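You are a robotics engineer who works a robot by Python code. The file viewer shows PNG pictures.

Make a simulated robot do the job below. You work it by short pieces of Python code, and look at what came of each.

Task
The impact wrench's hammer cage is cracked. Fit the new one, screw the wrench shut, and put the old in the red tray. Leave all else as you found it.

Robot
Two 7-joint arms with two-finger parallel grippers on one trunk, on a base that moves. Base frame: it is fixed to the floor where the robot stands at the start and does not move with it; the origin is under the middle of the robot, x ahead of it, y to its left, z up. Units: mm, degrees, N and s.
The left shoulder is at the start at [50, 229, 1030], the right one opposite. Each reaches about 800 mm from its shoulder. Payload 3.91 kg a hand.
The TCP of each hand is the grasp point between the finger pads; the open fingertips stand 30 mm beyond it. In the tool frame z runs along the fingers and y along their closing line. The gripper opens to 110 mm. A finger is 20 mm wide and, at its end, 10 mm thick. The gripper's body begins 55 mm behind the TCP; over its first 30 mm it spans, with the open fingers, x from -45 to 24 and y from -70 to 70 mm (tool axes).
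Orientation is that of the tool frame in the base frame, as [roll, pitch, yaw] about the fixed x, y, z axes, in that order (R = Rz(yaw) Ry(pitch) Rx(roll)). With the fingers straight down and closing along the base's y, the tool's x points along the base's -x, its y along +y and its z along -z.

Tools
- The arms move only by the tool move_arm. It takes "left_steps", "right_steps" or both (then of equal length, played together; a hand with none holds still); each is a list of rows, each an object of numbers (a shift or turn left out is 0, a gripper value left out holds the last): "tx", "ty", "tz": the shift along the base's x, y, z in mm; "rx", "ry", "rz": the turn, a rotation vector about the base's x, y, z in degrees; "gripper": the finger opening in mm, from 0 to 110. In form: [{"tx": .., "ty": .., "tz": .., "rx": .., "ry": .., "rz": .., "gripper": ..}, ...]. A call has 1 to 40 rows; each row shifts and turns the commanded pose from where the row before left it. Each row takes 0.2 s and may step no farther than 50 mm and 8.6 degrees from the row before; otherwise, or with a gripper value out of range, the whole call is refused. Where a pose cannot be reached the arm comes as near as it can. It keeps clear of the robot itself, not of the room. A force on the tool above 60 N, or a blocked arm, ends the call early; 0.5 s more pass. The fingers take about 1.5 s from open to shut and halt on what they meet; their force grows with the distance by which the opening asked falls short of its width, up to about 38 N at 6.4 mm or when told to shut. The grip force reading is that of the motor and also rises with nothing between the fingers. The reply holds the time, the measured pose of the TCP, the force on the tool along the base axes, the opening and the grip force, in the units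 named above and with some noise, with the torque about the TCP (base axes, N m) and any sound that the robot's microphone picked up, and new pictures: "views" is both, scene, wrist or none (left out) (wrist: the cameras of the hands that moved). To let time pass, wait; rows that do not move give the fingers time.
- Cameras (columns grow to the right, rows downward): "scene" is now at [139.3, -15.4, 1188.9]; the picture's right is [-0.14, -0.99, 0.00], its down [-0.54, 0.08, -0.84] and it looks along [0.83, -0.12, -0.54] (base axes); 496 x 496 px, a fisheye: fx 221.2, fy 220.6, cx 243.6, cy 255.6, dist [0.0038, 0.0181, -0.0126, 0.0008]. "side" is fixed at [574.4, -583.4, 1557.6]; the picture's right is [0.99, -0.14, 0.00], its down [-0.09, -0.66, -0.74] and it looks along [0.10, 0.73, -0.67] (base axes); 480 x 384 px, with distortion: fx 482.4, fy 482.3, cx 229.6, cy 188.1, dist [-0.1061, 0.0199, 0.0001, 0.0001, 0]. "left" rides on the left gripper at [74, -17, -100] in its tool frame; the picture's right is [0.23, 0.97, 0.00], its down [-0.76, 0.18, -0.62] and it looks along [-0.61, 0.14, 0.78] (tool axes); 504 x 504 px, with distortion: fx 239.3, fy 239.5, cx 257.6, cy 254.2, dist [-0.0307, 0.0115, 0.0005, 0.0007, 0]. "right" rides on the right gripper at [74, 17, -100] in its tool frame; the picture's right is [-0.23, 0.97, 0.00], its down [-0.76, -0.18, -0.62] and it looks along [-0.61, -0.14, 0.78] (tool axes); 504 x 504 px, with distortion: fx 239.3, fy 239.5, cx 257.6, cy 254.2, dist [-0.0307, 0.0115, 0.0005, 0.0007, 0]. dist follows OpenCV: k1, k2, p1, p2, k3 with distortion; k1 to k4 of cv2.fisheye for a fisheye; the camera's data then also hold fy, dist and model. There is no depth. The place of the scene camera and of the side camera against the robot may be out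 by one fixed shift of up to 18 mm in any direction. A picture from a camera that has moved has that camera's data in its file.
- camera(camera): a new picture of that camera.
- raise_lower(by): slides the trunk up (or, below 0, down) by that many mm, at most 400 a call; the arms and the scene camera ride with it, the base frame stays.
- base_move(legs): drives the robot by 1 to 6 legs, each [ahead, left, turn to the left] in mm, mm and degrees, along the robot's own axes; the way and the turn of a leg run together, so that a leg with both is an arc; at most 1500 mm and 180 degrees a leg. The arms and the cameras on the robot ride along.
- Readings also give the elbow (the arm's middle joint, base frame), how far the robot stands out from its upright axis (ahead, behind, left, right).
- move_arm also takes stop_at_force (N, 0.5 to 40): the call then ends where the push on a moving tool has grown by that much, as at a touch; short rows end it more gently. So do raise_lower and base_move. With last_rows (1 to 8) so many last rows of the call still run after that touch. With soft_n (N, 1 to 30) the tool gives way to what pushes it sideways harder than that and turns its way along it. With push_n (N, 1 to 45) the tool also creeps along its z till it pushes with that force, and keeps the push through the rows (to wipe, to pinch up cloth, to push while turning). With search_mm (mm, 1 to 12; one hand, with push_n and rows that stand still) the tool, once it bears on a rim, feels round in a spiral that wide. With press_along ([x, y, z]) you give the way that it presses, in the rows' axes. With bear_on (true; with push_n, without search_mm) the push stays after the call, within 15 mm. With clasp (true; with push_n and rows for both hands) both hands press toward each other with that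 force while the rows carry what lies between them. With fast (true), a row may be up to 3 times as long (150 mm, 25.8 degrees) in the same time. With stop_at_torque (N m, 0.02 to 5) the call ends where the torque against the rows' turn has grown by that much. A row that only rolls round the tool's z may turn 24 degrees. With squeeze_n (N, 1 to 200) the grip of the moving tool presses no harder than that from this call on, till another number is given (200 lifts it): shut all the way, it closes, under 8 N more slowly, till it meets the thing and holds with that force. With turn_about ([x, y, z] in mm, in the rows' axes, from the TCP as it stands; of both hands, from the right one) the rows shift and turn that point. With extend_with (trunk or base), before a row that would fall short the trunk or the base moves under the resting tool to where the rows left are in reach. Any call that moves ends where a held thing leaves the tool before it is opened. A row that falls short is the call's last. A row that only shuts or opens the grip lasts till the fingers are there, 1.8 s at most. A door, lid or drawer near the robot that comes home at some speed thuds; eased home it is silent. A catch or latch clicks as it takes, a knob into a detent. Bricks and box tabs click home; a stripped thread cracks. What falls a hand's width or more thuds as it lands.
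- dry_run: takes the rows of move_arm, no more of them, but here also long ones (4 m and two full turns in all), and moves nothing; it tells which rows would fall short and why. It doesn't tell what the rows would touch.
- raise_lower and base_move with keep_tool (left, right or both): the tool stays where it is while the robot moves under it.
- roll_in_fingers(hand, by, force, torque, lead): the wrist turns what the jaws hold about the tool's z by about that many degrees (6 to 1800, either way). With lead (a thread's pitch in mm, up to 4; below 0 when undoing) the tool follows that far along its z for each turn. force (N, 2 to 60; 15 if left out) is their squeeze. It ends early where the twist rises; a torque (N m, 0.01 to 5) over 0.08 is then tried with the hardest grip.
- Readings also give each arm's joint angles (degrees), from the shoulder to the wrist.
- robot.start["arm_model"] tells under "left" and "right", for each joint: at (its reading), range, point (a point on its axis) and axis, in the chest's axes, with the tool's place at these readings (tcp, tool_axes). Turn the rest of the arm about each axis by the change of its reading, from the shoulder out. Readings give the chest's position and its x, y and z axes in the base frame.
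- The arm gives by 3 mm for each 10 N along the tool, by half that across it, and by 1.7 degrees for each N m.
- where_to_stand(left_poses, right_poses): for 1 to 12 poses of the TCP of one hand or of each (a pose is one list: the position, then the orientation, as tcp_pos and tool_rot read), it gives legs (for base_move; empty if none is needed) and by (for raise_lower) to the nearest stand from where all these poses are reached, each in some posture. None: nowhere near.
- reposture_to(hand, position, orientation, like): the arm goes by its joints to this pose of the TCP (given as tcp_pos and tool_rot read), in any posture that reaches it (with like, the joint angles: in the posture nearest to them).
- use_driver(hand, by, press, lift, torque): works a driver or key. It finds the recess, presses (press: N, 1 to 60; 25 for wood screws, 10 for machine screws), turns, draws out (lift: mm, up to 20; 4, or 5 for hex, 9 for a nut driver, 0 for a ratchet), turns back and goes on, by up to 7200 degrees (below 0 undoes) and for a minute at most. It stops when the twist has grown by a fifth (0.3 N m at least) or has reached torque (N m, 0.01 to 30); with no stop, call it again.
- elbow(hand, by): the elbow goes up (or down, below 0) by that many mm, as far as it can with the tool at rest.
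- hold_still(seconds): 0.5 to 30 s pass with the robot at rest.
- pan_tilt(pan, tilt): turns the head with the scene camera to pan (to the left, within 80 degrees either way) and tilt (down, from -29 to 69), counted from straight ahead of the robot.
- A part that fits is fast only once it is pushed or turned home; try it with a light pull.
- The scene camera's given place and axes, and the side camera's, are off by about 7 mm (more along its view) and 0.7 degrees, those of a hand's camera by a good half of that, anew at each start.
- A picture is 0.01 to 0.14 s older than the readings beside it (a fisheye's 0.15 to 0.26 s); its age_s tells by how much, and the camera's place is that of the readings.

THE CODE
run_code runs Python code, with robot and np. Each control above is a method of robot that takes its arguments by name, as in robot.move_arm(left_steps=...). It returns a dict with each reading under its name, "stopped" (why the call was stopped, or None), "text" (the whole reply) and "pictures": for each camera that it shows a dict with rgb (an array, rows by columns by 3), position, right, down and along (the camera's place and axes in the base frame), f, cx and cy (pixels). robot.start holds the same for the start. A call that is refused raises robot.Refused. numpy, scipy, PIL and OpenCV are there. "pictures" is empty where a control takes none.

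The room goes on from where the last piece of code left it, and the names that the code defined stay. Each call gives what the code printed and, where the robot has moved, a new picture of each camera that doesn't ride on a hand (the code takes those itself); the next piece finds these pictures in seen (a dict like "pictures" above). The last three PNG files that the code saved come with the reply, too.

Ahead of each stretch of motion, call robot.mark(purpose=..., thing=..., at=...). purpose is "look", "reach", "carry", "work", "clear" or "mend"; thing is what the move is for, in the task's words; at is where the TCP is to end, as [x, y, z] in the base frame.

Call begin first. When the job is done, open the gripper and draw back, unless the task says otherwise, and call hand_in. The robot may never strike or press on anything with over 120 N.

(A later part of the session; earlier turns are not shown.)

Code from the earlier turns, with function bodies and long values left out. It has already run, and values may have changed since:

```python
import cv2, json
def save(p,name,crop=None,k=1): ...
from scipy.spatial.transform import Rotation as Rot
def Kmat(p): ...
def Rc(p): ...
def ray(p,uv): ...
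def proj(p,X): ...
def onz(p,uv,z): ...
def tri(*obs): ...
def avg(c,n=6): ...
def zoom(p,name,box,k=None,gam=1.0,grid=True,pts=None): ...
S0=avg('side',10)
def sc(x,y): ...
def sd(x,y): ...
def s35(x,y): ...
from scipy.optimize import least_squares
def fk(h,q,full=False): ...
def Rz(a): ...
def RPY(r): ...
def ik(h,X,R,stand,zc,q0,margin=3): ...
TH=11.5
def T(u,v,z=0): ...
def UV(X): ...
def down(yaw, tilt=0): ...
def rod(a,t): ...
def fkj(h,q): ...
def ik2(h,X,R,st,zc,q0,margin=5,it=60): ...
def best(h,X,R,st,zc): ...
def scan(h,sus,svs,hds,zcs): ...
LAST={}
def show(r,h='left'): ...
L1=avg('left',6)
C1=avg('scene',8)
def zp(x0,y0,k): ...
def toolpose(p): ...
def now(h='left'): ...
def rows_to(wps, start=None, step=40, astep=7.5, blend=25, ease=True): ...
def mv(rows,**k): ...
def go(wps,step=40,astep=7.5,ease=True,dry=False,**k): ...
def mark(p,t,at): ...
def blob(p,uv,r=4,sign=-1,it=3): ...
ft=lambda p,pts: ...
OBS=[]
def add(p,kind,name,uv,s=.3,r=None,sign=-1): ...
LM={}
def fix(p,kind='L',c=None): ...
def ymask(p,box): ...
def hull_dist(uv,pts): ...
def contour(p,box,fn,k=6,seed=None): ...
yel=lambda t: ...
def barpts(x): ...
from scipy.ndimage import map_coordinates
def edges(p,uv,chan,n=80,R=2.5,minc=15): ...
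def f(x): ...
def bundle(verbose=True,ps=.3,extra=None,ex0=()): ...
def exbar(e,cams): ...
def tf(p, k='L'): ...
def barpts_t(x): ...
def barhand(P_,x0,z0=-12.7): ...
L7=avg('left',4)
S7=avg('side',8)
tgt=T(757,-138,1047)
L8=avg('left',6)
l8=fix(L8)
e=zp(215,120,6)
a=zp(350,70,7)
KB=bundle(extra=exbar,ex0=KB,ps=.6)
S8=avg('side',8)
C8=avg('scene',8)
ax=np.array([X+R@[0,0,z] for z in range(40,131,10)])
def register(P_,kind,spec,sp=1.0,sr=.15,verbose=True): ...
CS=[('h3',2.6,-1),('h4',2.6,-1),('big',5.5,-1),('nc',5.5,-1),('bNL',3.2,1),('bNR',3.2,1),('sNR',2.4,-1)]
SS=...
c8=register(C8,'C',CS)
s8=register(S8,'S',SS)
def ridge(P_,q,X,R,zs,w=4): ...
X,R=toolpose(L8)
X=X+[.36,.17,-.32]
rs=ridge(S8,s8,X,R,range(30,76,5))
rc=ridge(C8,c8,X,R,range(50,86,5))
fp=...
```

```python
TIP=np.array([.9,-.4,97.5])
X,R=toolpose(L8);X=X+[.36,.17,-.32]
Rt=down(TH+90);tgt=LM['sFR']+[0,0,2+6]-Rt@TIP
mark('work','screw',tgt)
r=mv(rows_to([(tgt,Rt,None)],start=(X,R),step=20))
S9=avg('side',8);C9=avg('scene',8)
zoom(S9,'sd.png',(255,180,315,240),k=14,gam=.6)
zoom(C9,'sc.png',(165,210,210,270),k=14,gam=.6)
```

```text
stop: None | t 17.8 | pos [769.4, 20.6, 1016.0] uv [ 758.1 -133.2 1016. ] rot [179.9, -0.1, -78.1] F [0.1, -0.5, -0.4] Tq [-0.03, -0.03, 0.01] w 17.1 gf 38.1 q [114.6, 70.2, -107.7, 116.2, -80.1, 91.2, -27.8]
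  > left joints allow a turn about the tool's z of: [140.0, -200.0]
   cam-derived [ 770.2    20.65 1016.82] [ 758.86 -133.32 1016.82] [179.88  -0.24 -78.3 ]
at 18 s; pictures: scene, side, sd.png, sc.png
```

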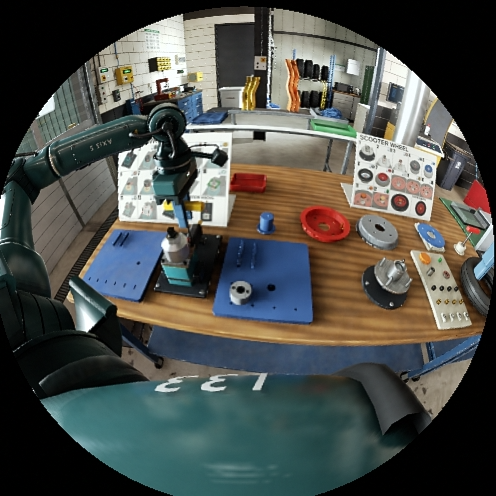

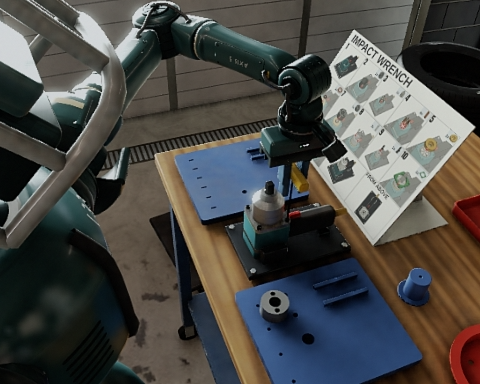

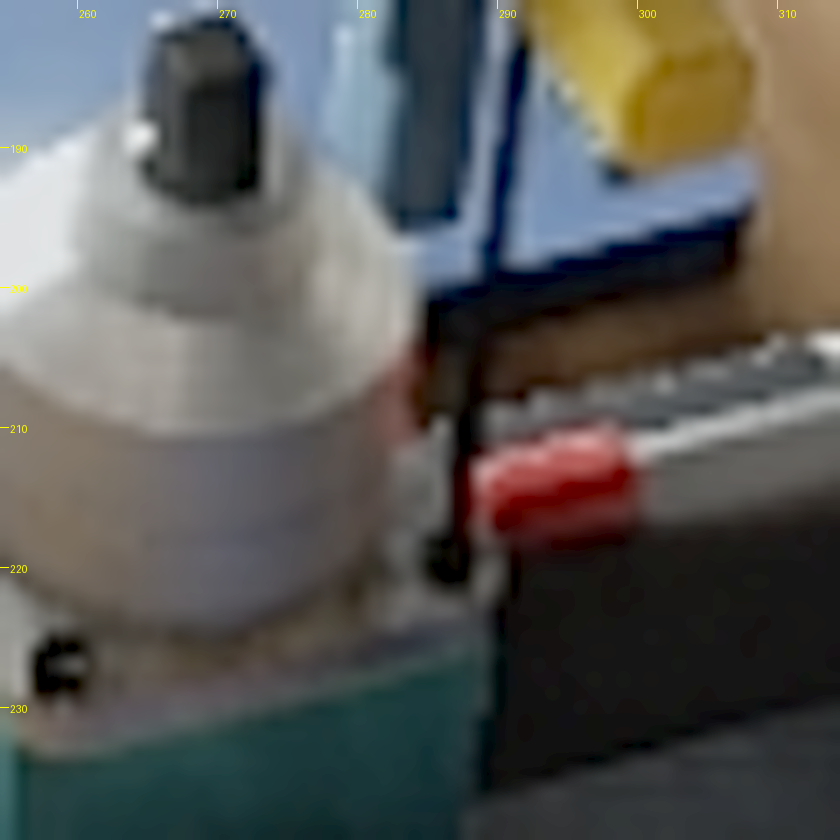

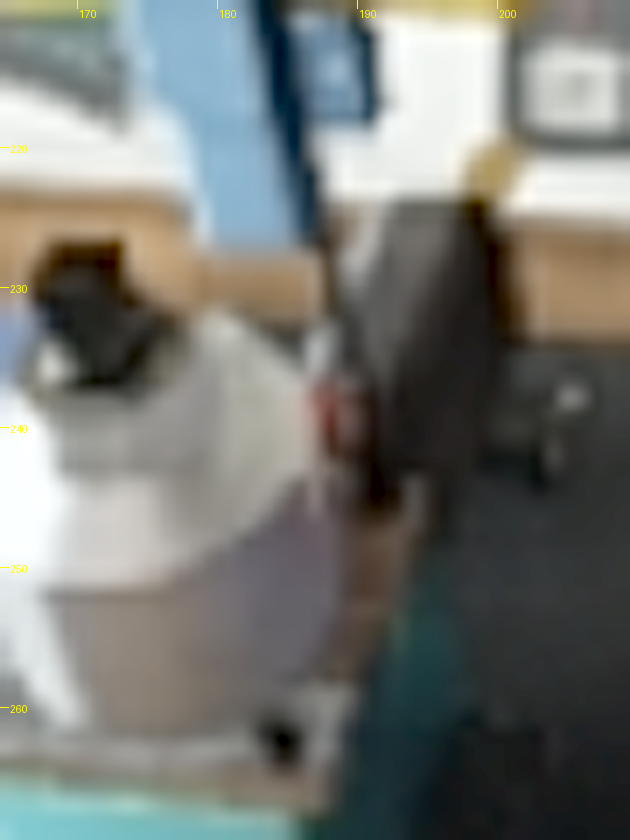

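```python
r=robot.use_driver(hand='left',by=-720,press=10,lift=5);show(r)
S9=avg('side',6);L9=avg('left',4)
zoom(S9,'sd.png',(245,170,325,250),k=11,gam=.6)
zoom(L9,'l.png',(150,100,350,330),k=4)
print(barhand(L9,[0.5,0.2,-12.7,0,0,0]))
```

```text
stop: None | t 76.2 | pos [769.7, 17.6, 1018.6] uv [ 757.8 -136.2 1018.6] rot [180.0, 0.9, 85.1] F [-0.5, -0.5, -0.1] Tq [0.02, -0.01, -0.02] w 17.1 gf 37.6 q [84.6, 70.3, -72.9, 116.4, -85.6, 100.9, 136.8]
  > turned: -381.0
(array([  0.51,   0.42, -12.71,   0.68,   0.04,  -0.46]), np.float64(0.44958158498814205))
at 76 s; pictures: scene, side, sd.png, l.png
```

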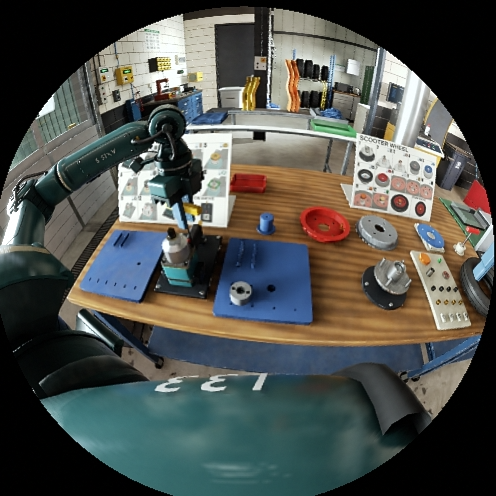

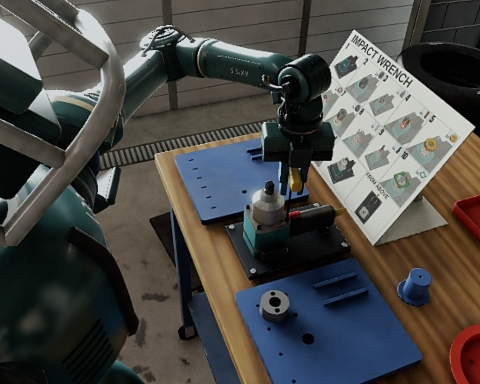

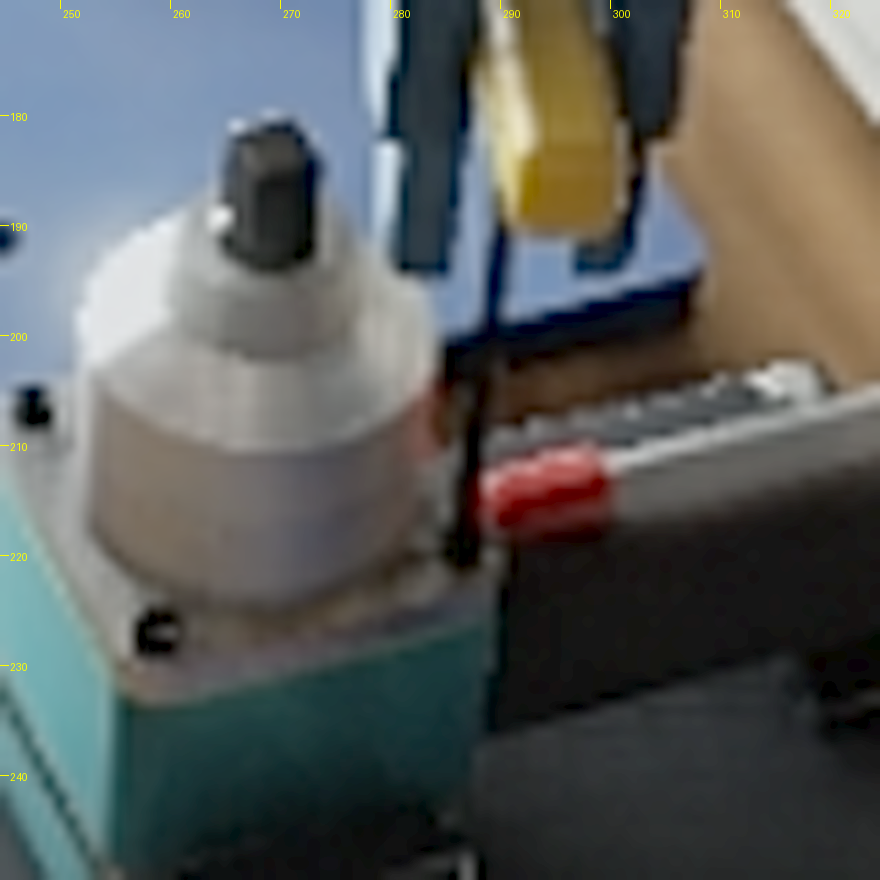

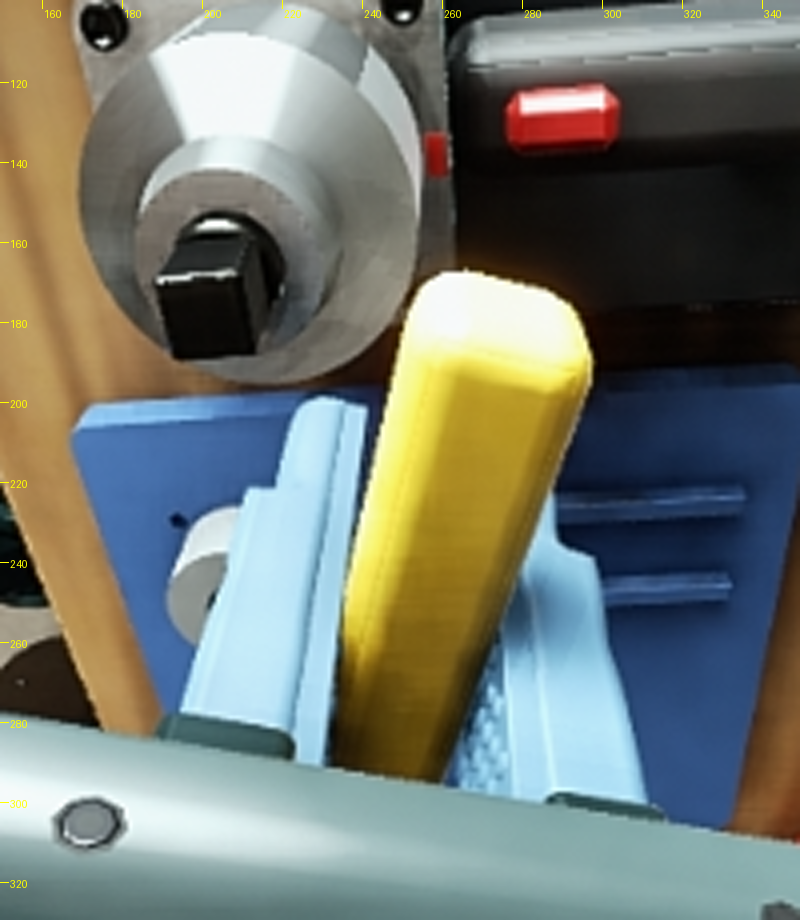

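```python
import time
print(r['text'])
l9=fix(L9)
zoom(L9,'l.png',(0,0,504,330),k=2,pts=proj(l9,np.array(list(LM.values()))))
zoom(L9,'l2.png',(150,80,290,220),k=7)
```

```text
clock: 76.2
left_tcp_pos: [769.7, 17.6, 1018.6]
left_tool_rot: [180.0, 0.9, 85.1]
left_ft_force: [-0.5, -0.5, -0.1]
left_torque: [0.02, -0.01, -0.02]
left_gripper_width: 17.1
left_grip_force: 37.6
left_joint angles: [84.6, 70.3, -72.9, 116.4, -85.6, 100.9, 136.8]
left_elbow: [571.6, 238.7, 1151.2]
right_tcp_pos: [702.8, -585.0, 1133.5]
right_tool_rot: [-179.9, 0.0, 174.6]
right_ft_force: [-0.3, 0.6, 0.3]
right_torque: [0.0, 0.01, -0.02]
right_gripper_width: 110.1
right_grip_force: 0.1
right_joint angles: [-18.9, 129.1, 33.0, 111.3, -52.7, 84.4, -142.8]
right_elbow: [437.2, -731.4, 1340.5]
trunk travel left (down, up): [-373.0, 130.0]
robot x, y, heading: [352.6, -256.3, -5.7]
stands out: [446.0, 295.0, 581.0, 537.0]
chest position: [350.9, -257.0, 1153.0]
chest axes: [[0.9955, -0.0953, 0.0], [0.0953, 0.9955, 0.0], [0.0, 0.0, 1.0]]
head pan, tilt: [25.0, 48.0]
turned: -381.0
at 76 s; pictures: l.png, l2.png
```

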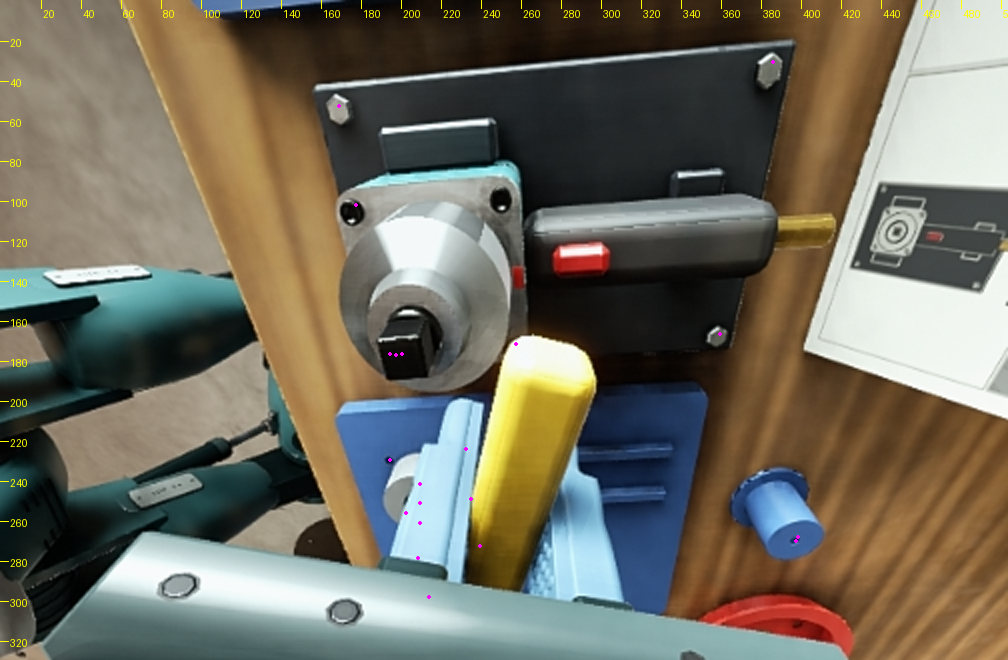

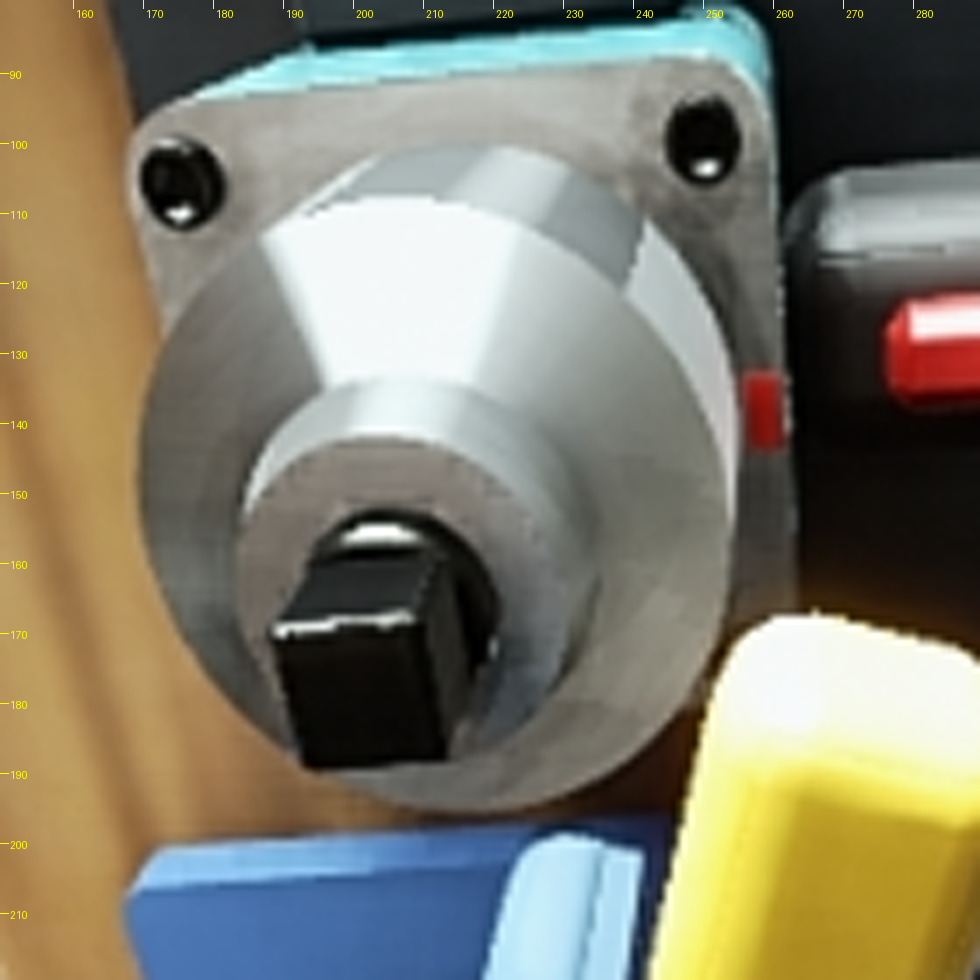

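```python
e=zp(150,80,7)
add(L9,'L','sNL',e(182,184),.25);add(L9,'L','sFL',e(704,140),.25)
add(L9,'L','bNL',(168.5,54),.7,r=9,sign=1);add(L9,'L','bFL',(384,35),.7,r=10,sign=1);add(L9,'L','bFR',(357.7,167.5),.7,r=6.5,sign=1);add(L9,'L','h1',(194,229.3),.3,r=3);add(L9,'L','bore',(397,269.5),.4,r=3)
OBS[:]=[(o[0],o[1],o[2],o[3],max(o[4],.8)) if o[2].startswith('b') and o[2] not in('big','bore') else o for o in OBS if o[2] not in('shaftbase','anviltop')]
SOBS=[o for o in OBS if o[2] in('sNL','sNR','sFL','sFR')];OBS[:]=[o for o in OBS if o[2] not in('sNL','sNR','sFL','sFR')]
SG={'sNR':(-1,-1),'sFR':(1,-1),'sFL':(1,1),'sNL':(-1,1)}
def scr(w,n): return w[:3]+Rz(w[3])@np.array([SG[n][0]*w[4],SG[n][1]*w[4],0])
def ex2(e,cams):
    return np.concatenate([exbar(e[:10],cams)]+[(proj(cams[id(p)],scr(e[10:],n))-uv)/s for p,k,n,uv,s in SOBS])
WR=np.r_[T(731,-107,914),12.5,28]
ee=bundle(extra=ex2,ex0=np.r_[KB,WR],ps=.6);KB,WR=ee[:10],ee[10:];print(KB,WR,UV(WR[:3]))
for n in SG: LM[n]=scr(WR,n);print(n,LM[n],UV(LM[n]))
```

```text
cost 51.3 {'L': array([ 2.43,  0.8 , -4.77,  0.21, -0.06,  0.37]), 'S': array([ 4.71,  1.65,  1.92,  0.  , -0.09,  0.8 ]), 'C': array([-5.05, -0.37,  0.18,  0.17,  0.21, -0.03])} finger [ 9.28 30.34  0.59] sigL [0.3  0.67 1.1  0.09 0.09 0.1 ]
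  bFL [868.94 134.11 830.14] [878.23 -41.82] [1.04 0.93 2.67]
  bFR [894.09  14.69 834.18] [ 879.07 -163.86] [0.62 0.65 1.6 ]
  bNL [677.25  89.07 835.13] [681.41 -47.74] [0.84 0.82 2.  ]
  bNR [702.53 -28.33 835.39] [ 682.78 -167.82] [0.77 0.75 1.73]
  big [ 770.6  -182.24  835.31] [ 718.79 -332.22] [0.5  0.46 1.28]
  bore [ 995.09 -106.53  869.24] [ 953.87 -302.79] [0.58 0.61 1.48]
  h1 [ 698.16 -106.41  835.31] [ 662.93 -243.46] [0.55 0.61 1.28]
  h2 [ 709.04 -155.48  835.32] [ 663.8  -293.72] [0.53 0.5  1.28]
  h3 [ 719.36 -204.15  835.31] [ 664.22 -343.47] [0.56 0.53 1.28]
  h4 [ 730.35 -253.05  835.31] [ 665.23 -393.58] [0.62 0.63 1.28]
  nc [ 723.82 -120.84  862.98] [ 685.2  -262.72] [0.47 0.46 1.36]
  ncL [ 723.43 -103.73  863.31] [ 688.23 -245.88] [0.47 0.45 1.38]
  ncR [ 724.45 -138.19  863.35] [ 682.36 -279.85] [0.53 0.53 1.4 ]
  p1 [750.59 -89.79 835.31] [ 717.62 -237.63] [0.43 0.41 1.28]
  p2 [ 758.13 -133.43  835.33] [ 716.31 -281.9 ] [0.48 0.44 1.28]
('L', [0.12, -0.37, 0.38], {'h4': [-0.1, -0.2], 'h3': [-0.1, -0.0], 'h2': [-0.1, 0.0], 'big': [-0.1, 0.2], 'p2': [0.3, -0.2], 'p1': [-0.1, 0.2], 'nc': [0.0, -0.0], 'ncR': [-0.0, -0.0], 'ncL': [0.1, -0.1], 'h1': [0.1, 0.4], 'bNR': [0.3, -0.0], 'bFL': [0.1, -0.4], 'bFR': [0.4, -0.0], 'bNL': [-0.1, 0.3]})
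('L', [0.17, 0.19, -0.26], {'h3': [-0.0, 0.0], 'h2': [-0.1, -0.1], 'big': [-0.0, -0.0], 'p2': [-0.1, -0.2], 'p1': [0.1, -0.1], 'nc': [-0.0, 0.2], 'ncR': [0.0, 0.0], 'ncL': [0.3, -0.0], 'bNR': [0.5, 0.4], 'bFR': [-0.0, -0.1]})
('S', [-0.12, 0.07, -0.04], {'h1': [0.1, 0.1], 'h2': [0.1, 0.1], 'h3': [-0.1, -0.1], 'h4': [0.0, 0.0], 'p2': [-0.2, -0.2], 'big': [0.0, -0.1], 'nc': [0.1, 0.3], 'ncL': [0.1, 0.3], 'ncR': [0.1, 0.1], 'bNL': [-0.0, 0.1], 'bNR': [0.0, 0.0], 'bFR': [0.0, 0.3]})
('C', [-0.0, 0.02, 0.0], {'h2': [0.1, 1.1], 'h3': [0.0, -0.1], 'h4': [-0.1, -0.3], 'big': [-0.0, -0.1], 'nc': [-0.1, -0.0], 'ncL': [0.1, -0.3], 'ncR': [-0.3, 0.0], 'bNL': [-0.1, 0.0], 'bNR': [0.3, -0.4], 'bFR': [0.2, 0.3]})
('L', [-0.36, 0.61, 0.71], {'big': [0.2, 0.3], 'p2': [0.1, -0.1], 'p1': [0.2, 0.0], 'h2': [-0.3, 0.1], 'bFR': [0.4, -0.3], 'bNR': [-0.8, -0.4]})
('L', [-0.34, -1.1, -0.29], {'p2': [-0.1, -0.5], 'p1': [0.1, 0.3]})
('L', [-0.33, -0.16, -0.01], {'bore': [0.1, -0.0]})
('S', [0.14, -0.08, 0.03], {'bore': [0.1, 0.0]})
('L', [-0.06, -0.04, -0.47], {'bNR': [0.4, -0.1], 'bFR': [0.0, 0.5], 'bFL': [-0.0, 0.0], 'p1': [-0.2, 0.0], 'nc': [-0.0, -0.0], 'ncL': [-0.1, 0.0]})
('L', [0.94, 0.72, 0.0], {'bNL': [-0.2, -0.0], 'bFL': [0.1, 0.1], 'bFR': [0.5, 0.4], 'h1': [-0.2, -0.0], 'bore': [0.1, -0.1]})
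('F', [[-0.3, 0.0], [-0.3, -0.4], [-0.6, 0.3], [0.1, 0.2], [0.4, -0.1], [0.1, -1.0], [-0.1, 0.2], [0.2, 0.5], [-0.1, 0.0], [-0.3, 0.3]])
[ 956.38 -302.7   931.28    0.07   -0.15    0.96   87.53   18.17   19.16
    5.41] [737.15  39.9  915.23  12.57  27.94] [ 730.31 -107.87  915.23]
sNR [715.96   6.55 915.23] [ 702.89 -136.32  915.23]
sFR [770.5   18.71 915.23] [ 758.76 -135.28  915.23]
sFL [758.34  73.25 915.23] [757.72 -79.41 915.23]
sNL [703.8   61.09 915.23] [701.85 -80.45 915.23]
at 76 s; pictures: none, as the robot has not moved
```

```python
def pose():
    # mean of the two independent readings
    X,R=now();X2=np.array(LAST['left_tcp_pos'])+[0,0,.7];R2=RPY(LAST['left_tool_rot'])
    return (X+X2)/2,Rot.from_matrix([R,R2]).mean().as_matrix()
def yaw_of(R): return np.degrees(np.arctan2(-R[1,0],-R[0,0]))
def upright():
    X,R=pose();Rt=down(yaw_of(R));rv=Rot.from_matrix(Rt@R.T).as_rotvec(degrees=True)
    print('tip',UV(X+R@TIP),'lean',rv)
    if np.linalg.norm(rv)>.6:
        r=robot.move_arm(left_steps=[dict(rx=rv[0],ry=rv[1],rz=rv[2])],turn_about=[float(v) for v in R@TIP]);show(r)
upright()
t0=time.time()
r=robot.use_driver(hand='left',by=-1440,press=10,lift=5);show(r);print(time.time()-t0)
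X,R=pose();print('tip',UV(X+R@TIP))
S9=avg('side',6);L9b=avg('left',4)
zoom(S9,'sd.png',(245,170,325,250),k=11,gam=.6)
zoom(L9b,'l.png',(100,50,400,330),k=3)
```

```text
tip [ 756.71 -136.67  921.57] lean [ 0.89 -0.08  0.  ]
stop: None | t 76.9 | pos [770.3, 16.6, 1017.9] uv [ 758.1 -137.3 1017.9] rot [-179.9, 0.2, 85.1] F [-0.6, -0.5, -0.4] Tq [-0.04, 0.02, 0.0] w 17.1 gf 37.6 q [84.7, 69.8, -73.1, 116.5, -86.1, 101.5, 137.5]
  > left joints allow a turn about the tool's z of: [310.0, -30.0]
stop: None | t 128.0 | pos [770.0, 19.8, 1017.4] uv [ 758.5 -134.1 1017.4] rot [-179.9, 1.2, 79.4] F [-0.5, 0.8, 0.2] Tq [-0.02, -0.02, 0.02] w 17.1 gf 37.7 q [68.8, 67.7, -54.5, 116.1, -89.2, 106.9, 131.1]
  > turned: -171.0
94.40648651123047
tip [ 756.46 -135.04  920.45]
at 128 s; pictures: scene, side, sd.png, l.png
```

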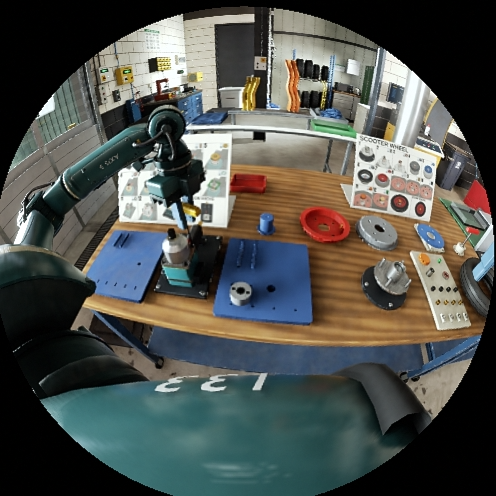

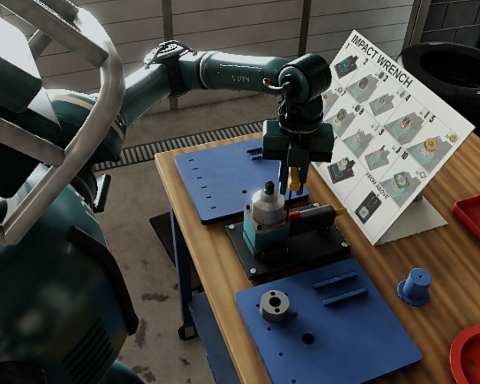

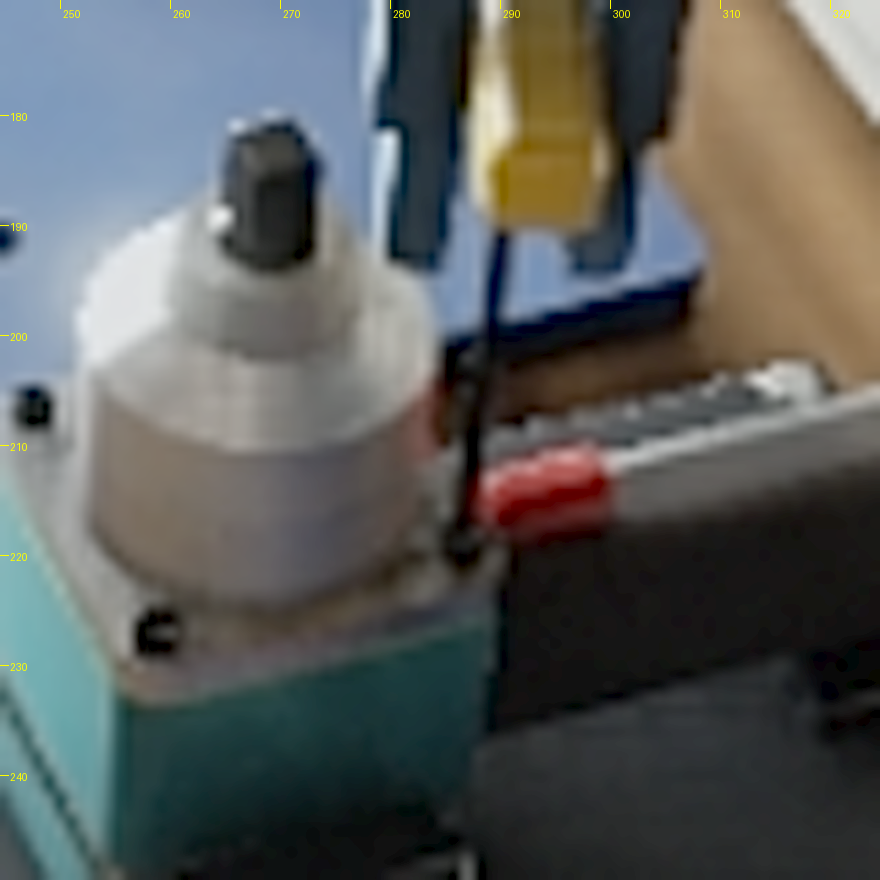

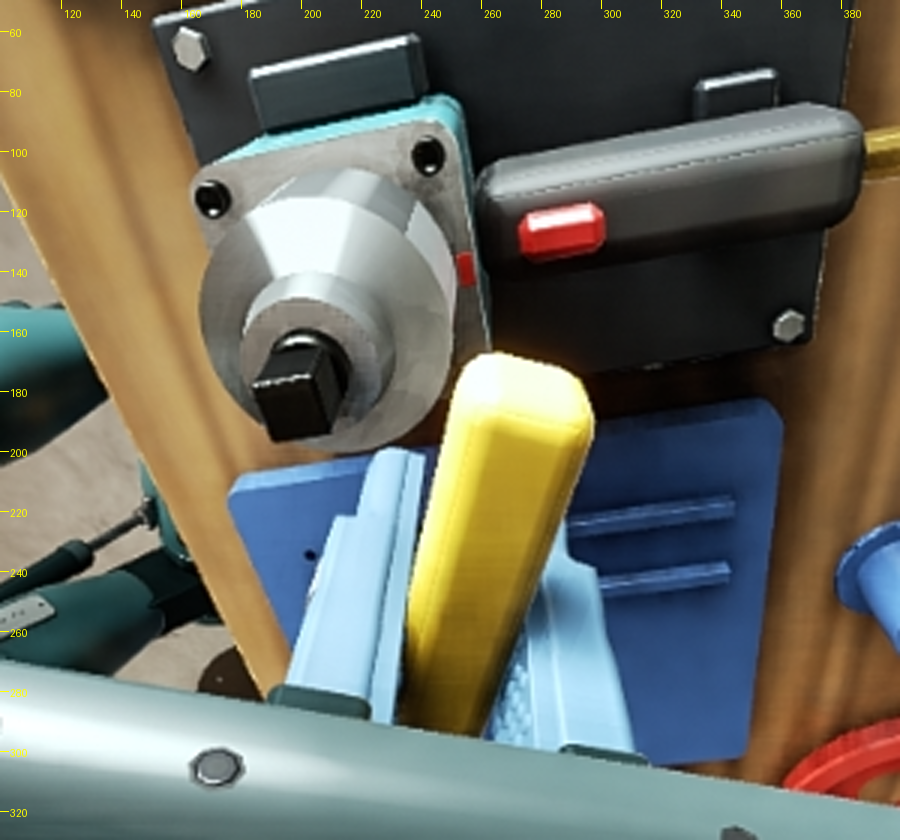

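```python
def regL(P_,spec,sp=1.0,sr=.1,verbose=True):
    # spec: list of (name or 3D point, radius_mm, sign, sigma); returns corrected camera, tool pose
    q=fix(P_);X=[];uv=[];sg=[];nm=[]
    for n,rad,sign,s in spec:
        x=LM[n] if isinstance(n,str) else np.array(n);u=proj(q,x)
        if not(8<u[0]<496 and 8<u[1]<270+u[0]*.1):continue
        dist=np.linalg.norm(x-q['position']);cz=(x-q['position'])@q['along']/dist
        r=rad*239/(dist*cz)/cz**.5+1.6
        X.append(x);uv.append(blob(P_,u,r,sign,it=5));sg.append(s);nm.append(n if isinstance(n,str) else '*')
    X=np.array(X);uv=np.array(uv);sg=np.array(sg)[:,None];T0,R0=toolpose(P_)
    def cam(x):
        dR=cv2.Rodrigues(np.radians(x[3:]))[0];z=dict(q);z['position']=T0+x[:3]+dR@(q['position']-T0);z['right'],z['down'],z['along']=Rc(q)@dR.T;return z
    s=least_squares(lambda x:np.r_[((proj(cam(x),X)-uv)/sg).ravel(),x[:3]/sp,x[3:]/sr],np.zeros(6),loss='soft_l1')
    if verbose: print('regL',s.x,{n:v.round(1).tolist() for n,v in zip(nm,proj(cam(s.x),X)-uv)})
    return cam(s.x),T0+s.x[:3],cv2.Rodrigues(np.radians(s.x[3:]))[0]@R0
BOLT=lambda *ns:[(n,5.5,1,.7) for n in ns]
for P_ in(L9,L9b):
    q,X,R=regL(P_,[('sNL',3.7,-1,.5),('sFL',3.7,-1,.5),('h1',2.5,-1,.3),('bore',2.3,-1,.4)]+BOLT('bNL','bFL','bFR'));print(UV(X),'tip',UV(X+R@TIP))
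print(LAST['left_elbow'],LAST['chest position'])
d=(S9['rgb'].astype(float)-S0['rgb'])
for S_ in(S0,S9): print(S_['rgb'][215:224,283:291].mean(2).round().astype(int))
```

```text
regL [ 0.88  0.75  0.12 -0.   -0.01 -0.02] {'sNL': [-0.0, 0.0], 'sFL': [0.1, -0.3], 'h1': [-0.1, -0.0], 'bore': [0.2, -0.2], 'bNL': [-0.2, 0.0], 'bFL': [0.2, 1.6], 'bFR': [0.5, 0.3]}
[ 757.8  -135.63 1018.97] tip [ 757.26 -136.1   921.46]
regL [ 2.04  0.11  0.16 -0.01 -0.02 -0.04] {'sNL': [-0.0, 0.1], 'sFL': [0.0, -0.4], 'h1': [-0.0, 0.0], 'bore': [-0.1, -0.0], 'bNL': [-0.2, 0.0], 'bFL': [0.5, 1.3], 'bFR': [0.5, -0.2]}
[ 758.47 -134.66 1017.95] tip [ 757.43 -135.45  920.45]
[575.8, 236.3, 1120.0] [351.6, -256.4, 1153.9]
[[ 55  60  58  68 111 121  53  47]
 [ 51  66  73  72  92  90  42  23]
 [ 43  65 103  66  50  95  50  11]
 [ 50  55  34  10   3  23  36  20]
 [ 58  58  22   2   2   1  26  30]
 [ 39  35   7   7   2   2  40  40]
 [ 34  44  18   3   0  14  62  37]
 [ 50  61  44  30  27  36  53  20]
 [ 57  57  54  56  57  43  32   6]]
[[27 35 47 15  4 23 51 45]
 [26 34 50 13  3 23 43 21]
 [27 27 21  2  1 12 28 10]
 [39 27  8  3  6 21 14 19]
 [35 28  7  7  9  6 13 16]
 [17 24  6  0  0  3 28 28]
 [25 38 22  4  3 14 35 23]
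 [40 43 36 17 15 27 26 12]
 [51 46 34 22 24 28 22  4]]
at 128 s; pictures: none, as the robot has not moved
```

```python
TIP=np.array([1.4,.3,97.5])
q,X,R=regL(L9b,[('sNL',3.7,-1,.5),('sFL',3.7,-1,.5),('h1',2.5,-1,.3),('bore',2.3,-1,.4)]+BOLT('bNL','bFL','bFR'),verbose=False)
def rowof(d,rv=(0,0,0),g=None):
    r=dict(zip(['tx','ty','tz','rx','ry','rz'],[round(float(v),3) for v in np.r_[d,rv]]))
    if g is not None:r['gripper']=float(g)
    return r
Rt=down(yaw_of(R));rv=Rot.from_matrix(Rt@R.T).as_rotvec(degrees=True)
d=np.r_[LM['sFR'][:2],922.5]-(X+R@TIP);print(d,rv)
rows=[rowof(d,rv)]+[dict(rz=-a) for a in [12]+[24]*9+[12]]
try:
    r=mv(rows,turn_about=[float(v) for v in R@TIP])
except robot.Refused as e: print('refused',e)
L10=avg('left',4)
zoom(L10,'l.png',(0,0,504,330),k=2,pts=proj(fix(L10),np.array(list(LM.values()))))
```

```text
[0.49 0.07 2.06] [ 1.14 -0.37  0.  ]
stop: None | t 131.0 | pos [772.7, 17.0, 1019.0] uv [ 760.6 -137.4 1019. ] rot [-180.0, -0.4, -160.6] F [0.2, -0.6, -0.4] Tq [0.02, -0.01, 0.0] w 17.1 gf 38.1 q [68.6, 66.4, -53.7, 115.7, -90.2, 108.6, -108.5]
  > left joints allow a turn about the tool's z of: [60.0, -280.0]
   cam-derived [ 772.55   16.09 1019.22] [ 760.25 -138.25 1019.22] [-179.97   -0.37 -160.64]
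at 131 s; pictures: scene, side, l.png
```

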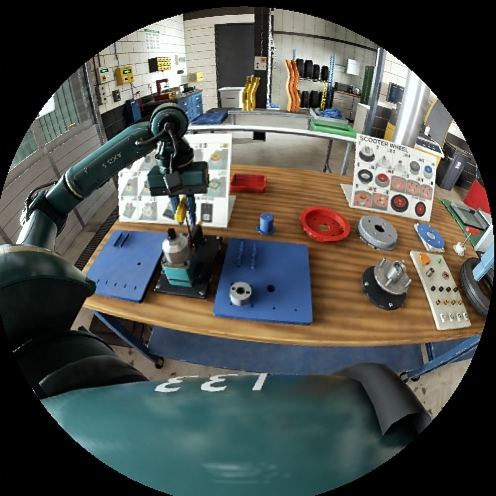

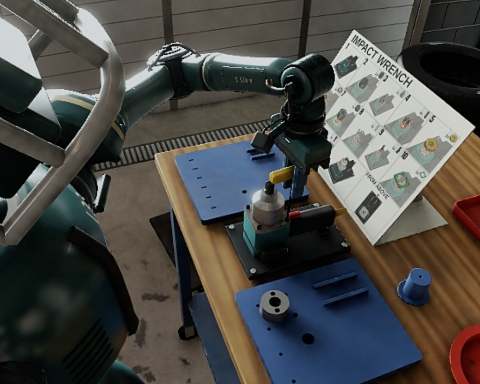

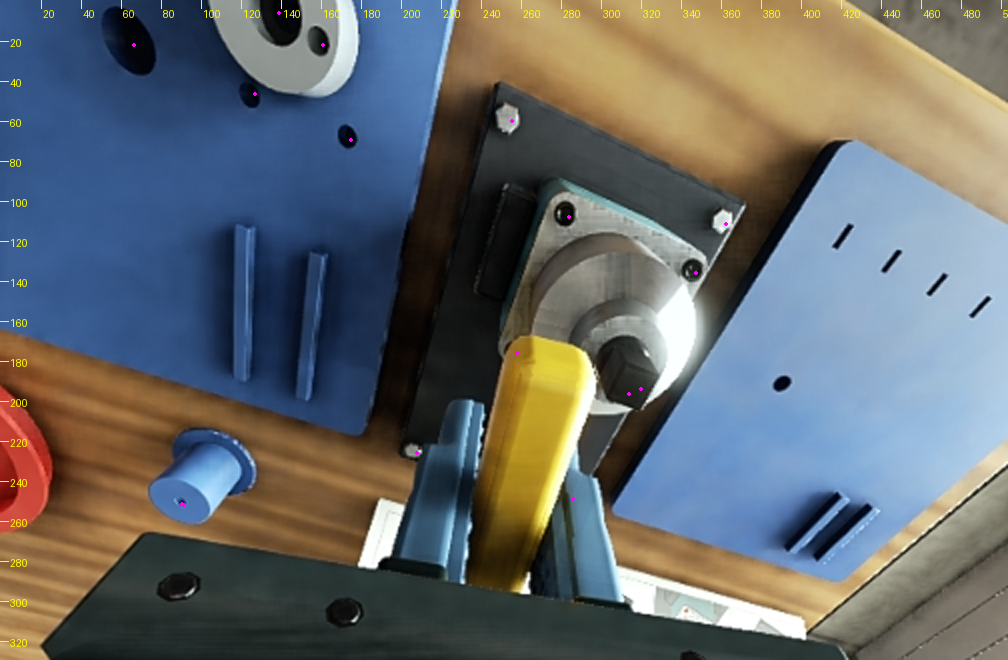

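```python
HOLES=[('h1',2.5,-1,.3),('h2',2.5,-1,.3),('h3',2.5,-1,.3),('h4',2.5,-1,.3),('p1',3.5,-1,.3),('p2',3.5,-1,.3),('big',10,-1,.4)]
sp10=[('sNL',3.7,-1,.5),('sNR',3.7,-1,.4),('p1',3.5,-1,.3),('bore',2.3,-1,.4),('ncL',3.7,-1,.4)]+BOLT('bNL','bNR')
q,X,R=regL(L10,sp10);print(UV(X),'tip',UV(X+R@TIP),'screw',UV(LM['sFR']))
S10=avg('side',8);C10=avg('scene',8)
zoom(S10,'sd.png',(265,180,315,240),k=14,gam=.6)
zoom(L10,'l.png',(235,150,285,200),k=14)
```

```text
regL [-0.05  1.67  0.69  0.01 -0.04  0.02] {'sNL': [0.1, 0.2], 'sNR': [0.0, -0.1], 'p1': [0.2, 0.2], 'bore': [-0.0, 0.2], 'ncL': [-0.1, -0.2], 'bNL': [-0.7, 0.0], 'bNR': [-0.1, -0.6]}
[ 760.53 -136.6  1019.91] tip [ 758.55 -136.62  922.41] screw [ 758.76 -135.28  915.23]
at 131 s; pictures: sd.png, l.png
```

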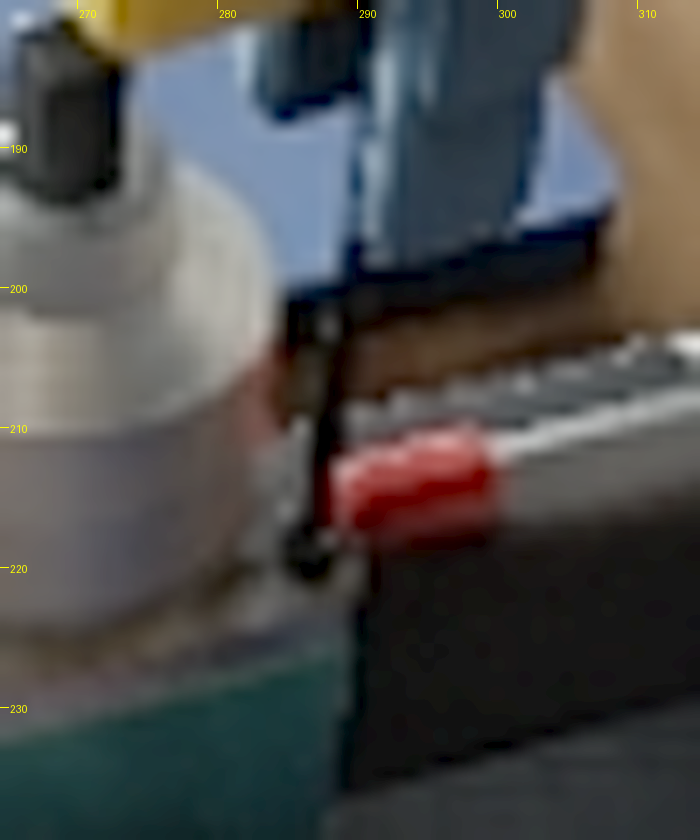

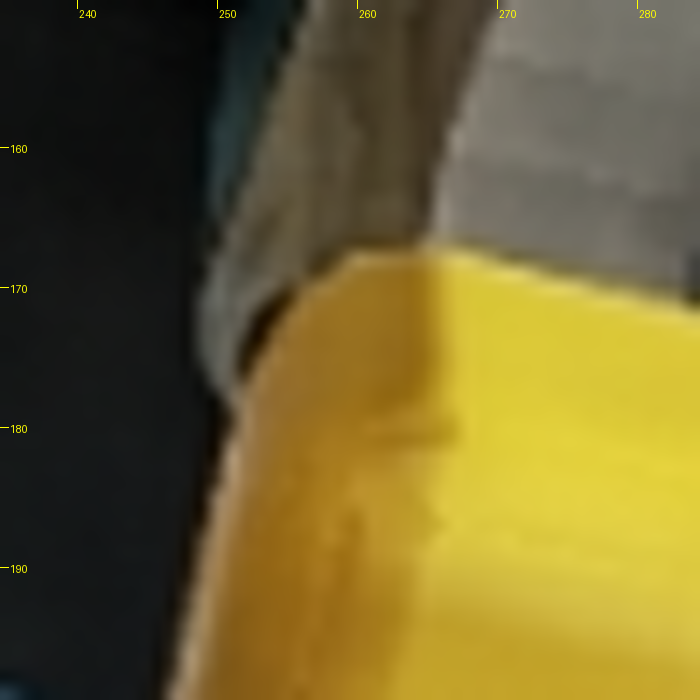

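```python
d=LM['sFR']-(X+R@TIP);d[2]=-1
r=mv([rowof(d)]+[dict(tz=-1.2)]*7,stop_at_force=4)
L11=avg('left',4);q,X,R=regL(L11,sp10);print(UV(X),'tip',UV(X+R@TIP))
```

```text
stop: None | t 132.9 | pos [772.5, 19.3, 1011.5] uv [ 760.8 -135.1 1011.5] rot [179.7, 0.0, -160.4] F [0.5, 1.4, 2.4] Tq [0.09, -0.11, 0.0] w 17.1 gf 37.7 q [67.6, 66.8, -54.1, 116.3, -91.3, 107.5, -108.5]
  > left joints allow a turn about the tool's z of: [60.0, -280.0]
   cam-derived [ 773.05   18.2  1011.46] [ 761.16 -136.28 1011.46] [ 179.79   -0.   -160.55]
regL [-0.87  0.4   0.32  0.01 -0.04  0.05] {'sNL': [0.3, 0.1], 'sNR': [-0.1, -0.2], 'p1': [0.2, 0.2], 'bore': [0.0, 0.4], 'ncL': [0.1, -0.2], 'bNL': [-0.7, 0.1], 'bNR': [-0.4, -0.9]}
[ 760.38 -135.72 1011.78] tip [ 758.97 -135.26  914.28]
at 133 s; pictures: scene, side
```

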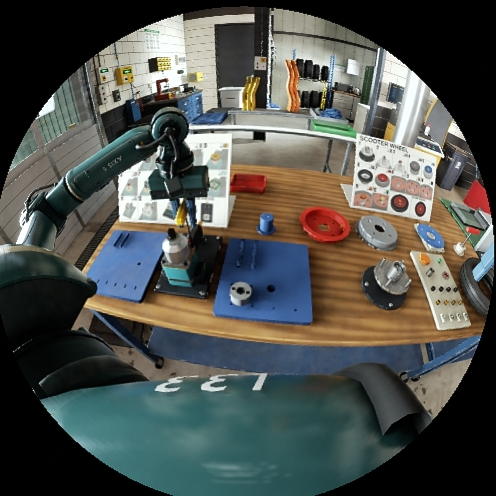

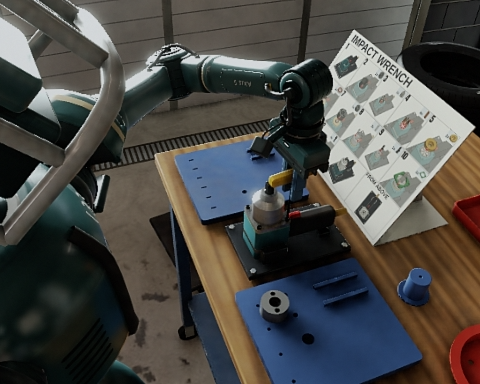

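```python
def lat(r):
    t=r['left_torque'];return np.array([-t[1],t[0]])/.0975
spA=[('sNL',3.7,-1,.5),('sFL',3.7,-1,.5),('h1',2.5,-1,.3),('bore',2.3,-1,.4)]+BOLT('bNL','bFL','bFR')
X,R=pose()
r=mv([dict(rz=a) for a in [12,24,24,24,24,12]],turn_about=[float(v) for v in R@TIP],push_n=5);print(lat(r))
X,R=pose();print('tip',UV(X+R@TIP))
La=avg('left',3)
r=mv([dict(rz=a) for a in [12,24,24,24,24,12]],turn_about=[float(v) for v in R@TIP],push_n=5);print(lat(r))
X,R=pose();print('tip',UV(X+R@TIP))
Lb=avg('left',3);q,X,R=regL(Lb,spA);print(UV(X),'tip',UV(X+R@TIP))
zoom(La,'l.png',(0,0,504,330),k=2,pts=proj(fix(La),np.array(list(LM.values()))))
```

```text
stop: None | t 134.7 | pos [767.8, 19.9, 1010.1] uv [ 756.4 -133.6 1010.1] rot [-179.7, 0.1, -40.6] F [-1.8, 1.9, 2.8] Tq [0.11, 0.04, 0.03] w 17.1 gf 38.1 q [65.6, 66.9, -51.8, 117.0, -91.7, 108.2, 11.6]
  > left joints allow a turn about the tool's z of: [180.0, -160.0]
   cam-derived [ 769.36   20.87 1012.24] [ 758.08 -132.93 1012.24] [-179.64    0.11  -40.58]
[-0.41  1.13]
tip [ 758.17 -134.06  914.02]
stop: None | t 136.6 | pos [768.6, 16.0, 1012.5] uv [ 756.4 -137.6 1012.5] rot [-180.0, -0.4, 79.3] F [-0.4, -0.8, 5.0] Tq [-0.03, 0.04, 0.01] w 17.1 gf 37.6 q [63.9, 65.6, -49.5, 116.8, -92.4, 109.5, 131.8]
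  > left joints allow a turn about the tool's z of: [300.0, -40.0]
   cam-derived [ 768.78   16.93 1012.57] [ 756.72 -136.68 1012.57] [-179.97   -0.25   79.22]
[-0.41 -0.31]
tip [ 757.53 -135.42  915.4 ]
regL [ 1.05 -0.04 -0.04 -0.01 -0.03 -0.07] {'sNL': [0.2, -0.1], 'sFL': [0.1, -0.2], 'h1': [0.2, 0.0], 'bore': [-0.8, 0.4], 'bNL': [0.0, 0.2], 'bFL': [-0.1, -1.4], 'bFR': [-0.0, 0.6]}
[ 757.75 -136.93 1012.53] tip [ 758.71 -135.36  915.04]
at 137 s; pictures: scene, side, l.png
```

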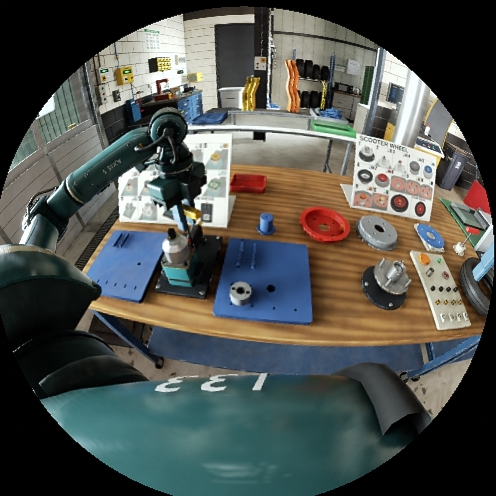

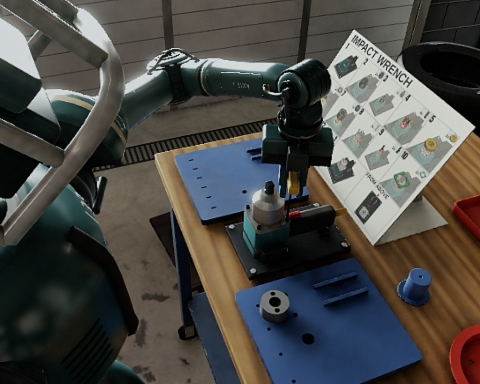

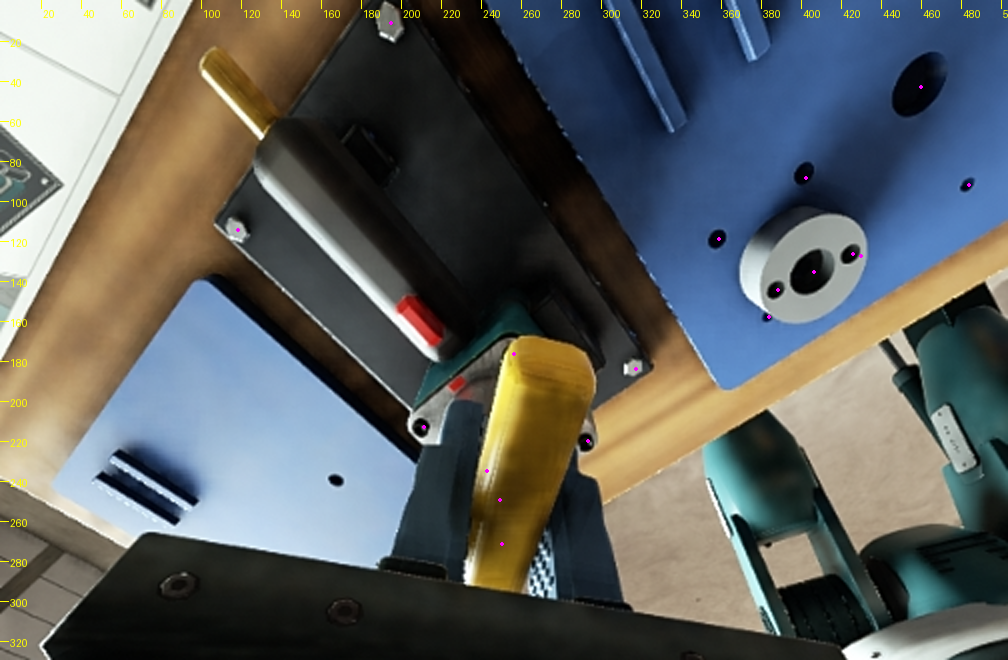

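```python
def turnrows(a):
    n=int(np.ceil(abs(a)/23.9))+1;w=np.r_[.5,np.ones(n-2),.5];return [dict(rz=float(a*x/w.sum())) for x in w]
def mq(rows,**k):
    r=robot.move_arm(left_steps=rows,**k);LAST.update({k:v for k,v in r.items() if k!='pictures'})
    ex=[l for l in r['text'].split('\n') if not any(l.startswith(s) for s in ('clock','left','right_','trunk travel','robot x','stands out','chest','head pan'))]
    if r['stopped'] or ex: print('   !',r['stopped'],ex)
    return r
def about():
    X,R=pose();return [float(v) for v in R@TIP]
def rewind(a,lift=6.5,dxy=(0,0),dn=5.5):
    rows=[dict(tz=lift*.5),dict(tz=lift*.5,tx=float(dxy[0]),ty=float(dxy[1]))]+turnrows(a)+[dict(),dict(tz=-dn*.5),dict(tz=-dn*.3),dict(tz=-dn*.2)]
    r=mq(rows,turn_about=about());X,R=pose()
    print(' in: Fz',r['left_ft_force'][2],'lat',lat(r),'tip',UV(X+R@TIP),'j7',r['left_joint angles'][6]);return r
def stroke(a,spec,push=5,**k):
    r=mq(turnrows(a),turn_about=about(),push_n=push,**k);P_=avg('left',3);q,X,R=regL(P_,spec,verbose=False)
    print('out: t',r['clock'],'Fz',r['left_ft_force'][2],'lat',lat(r),'Tz',r['left_torque'][2],'tip',UV(X+R@TIP),'q',r['left_joint angles']);return r,X+R@TIP,P_
r=rewind(-241.5)
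if r['left_ft_force'][2]<6:
    r,tp,P_=stroke(259,spA)
    r=rewind(-301.5)
    if r['left_ft_force'][2]<6: r,tp,P_=stroke(301.5,spA)
```

```text
in: Fz 6.4 lat [-0.21  0.21] tip [ 760.58 -133.59  918.45] j7 -110.5
at 140 s; pictures: scene, side
```

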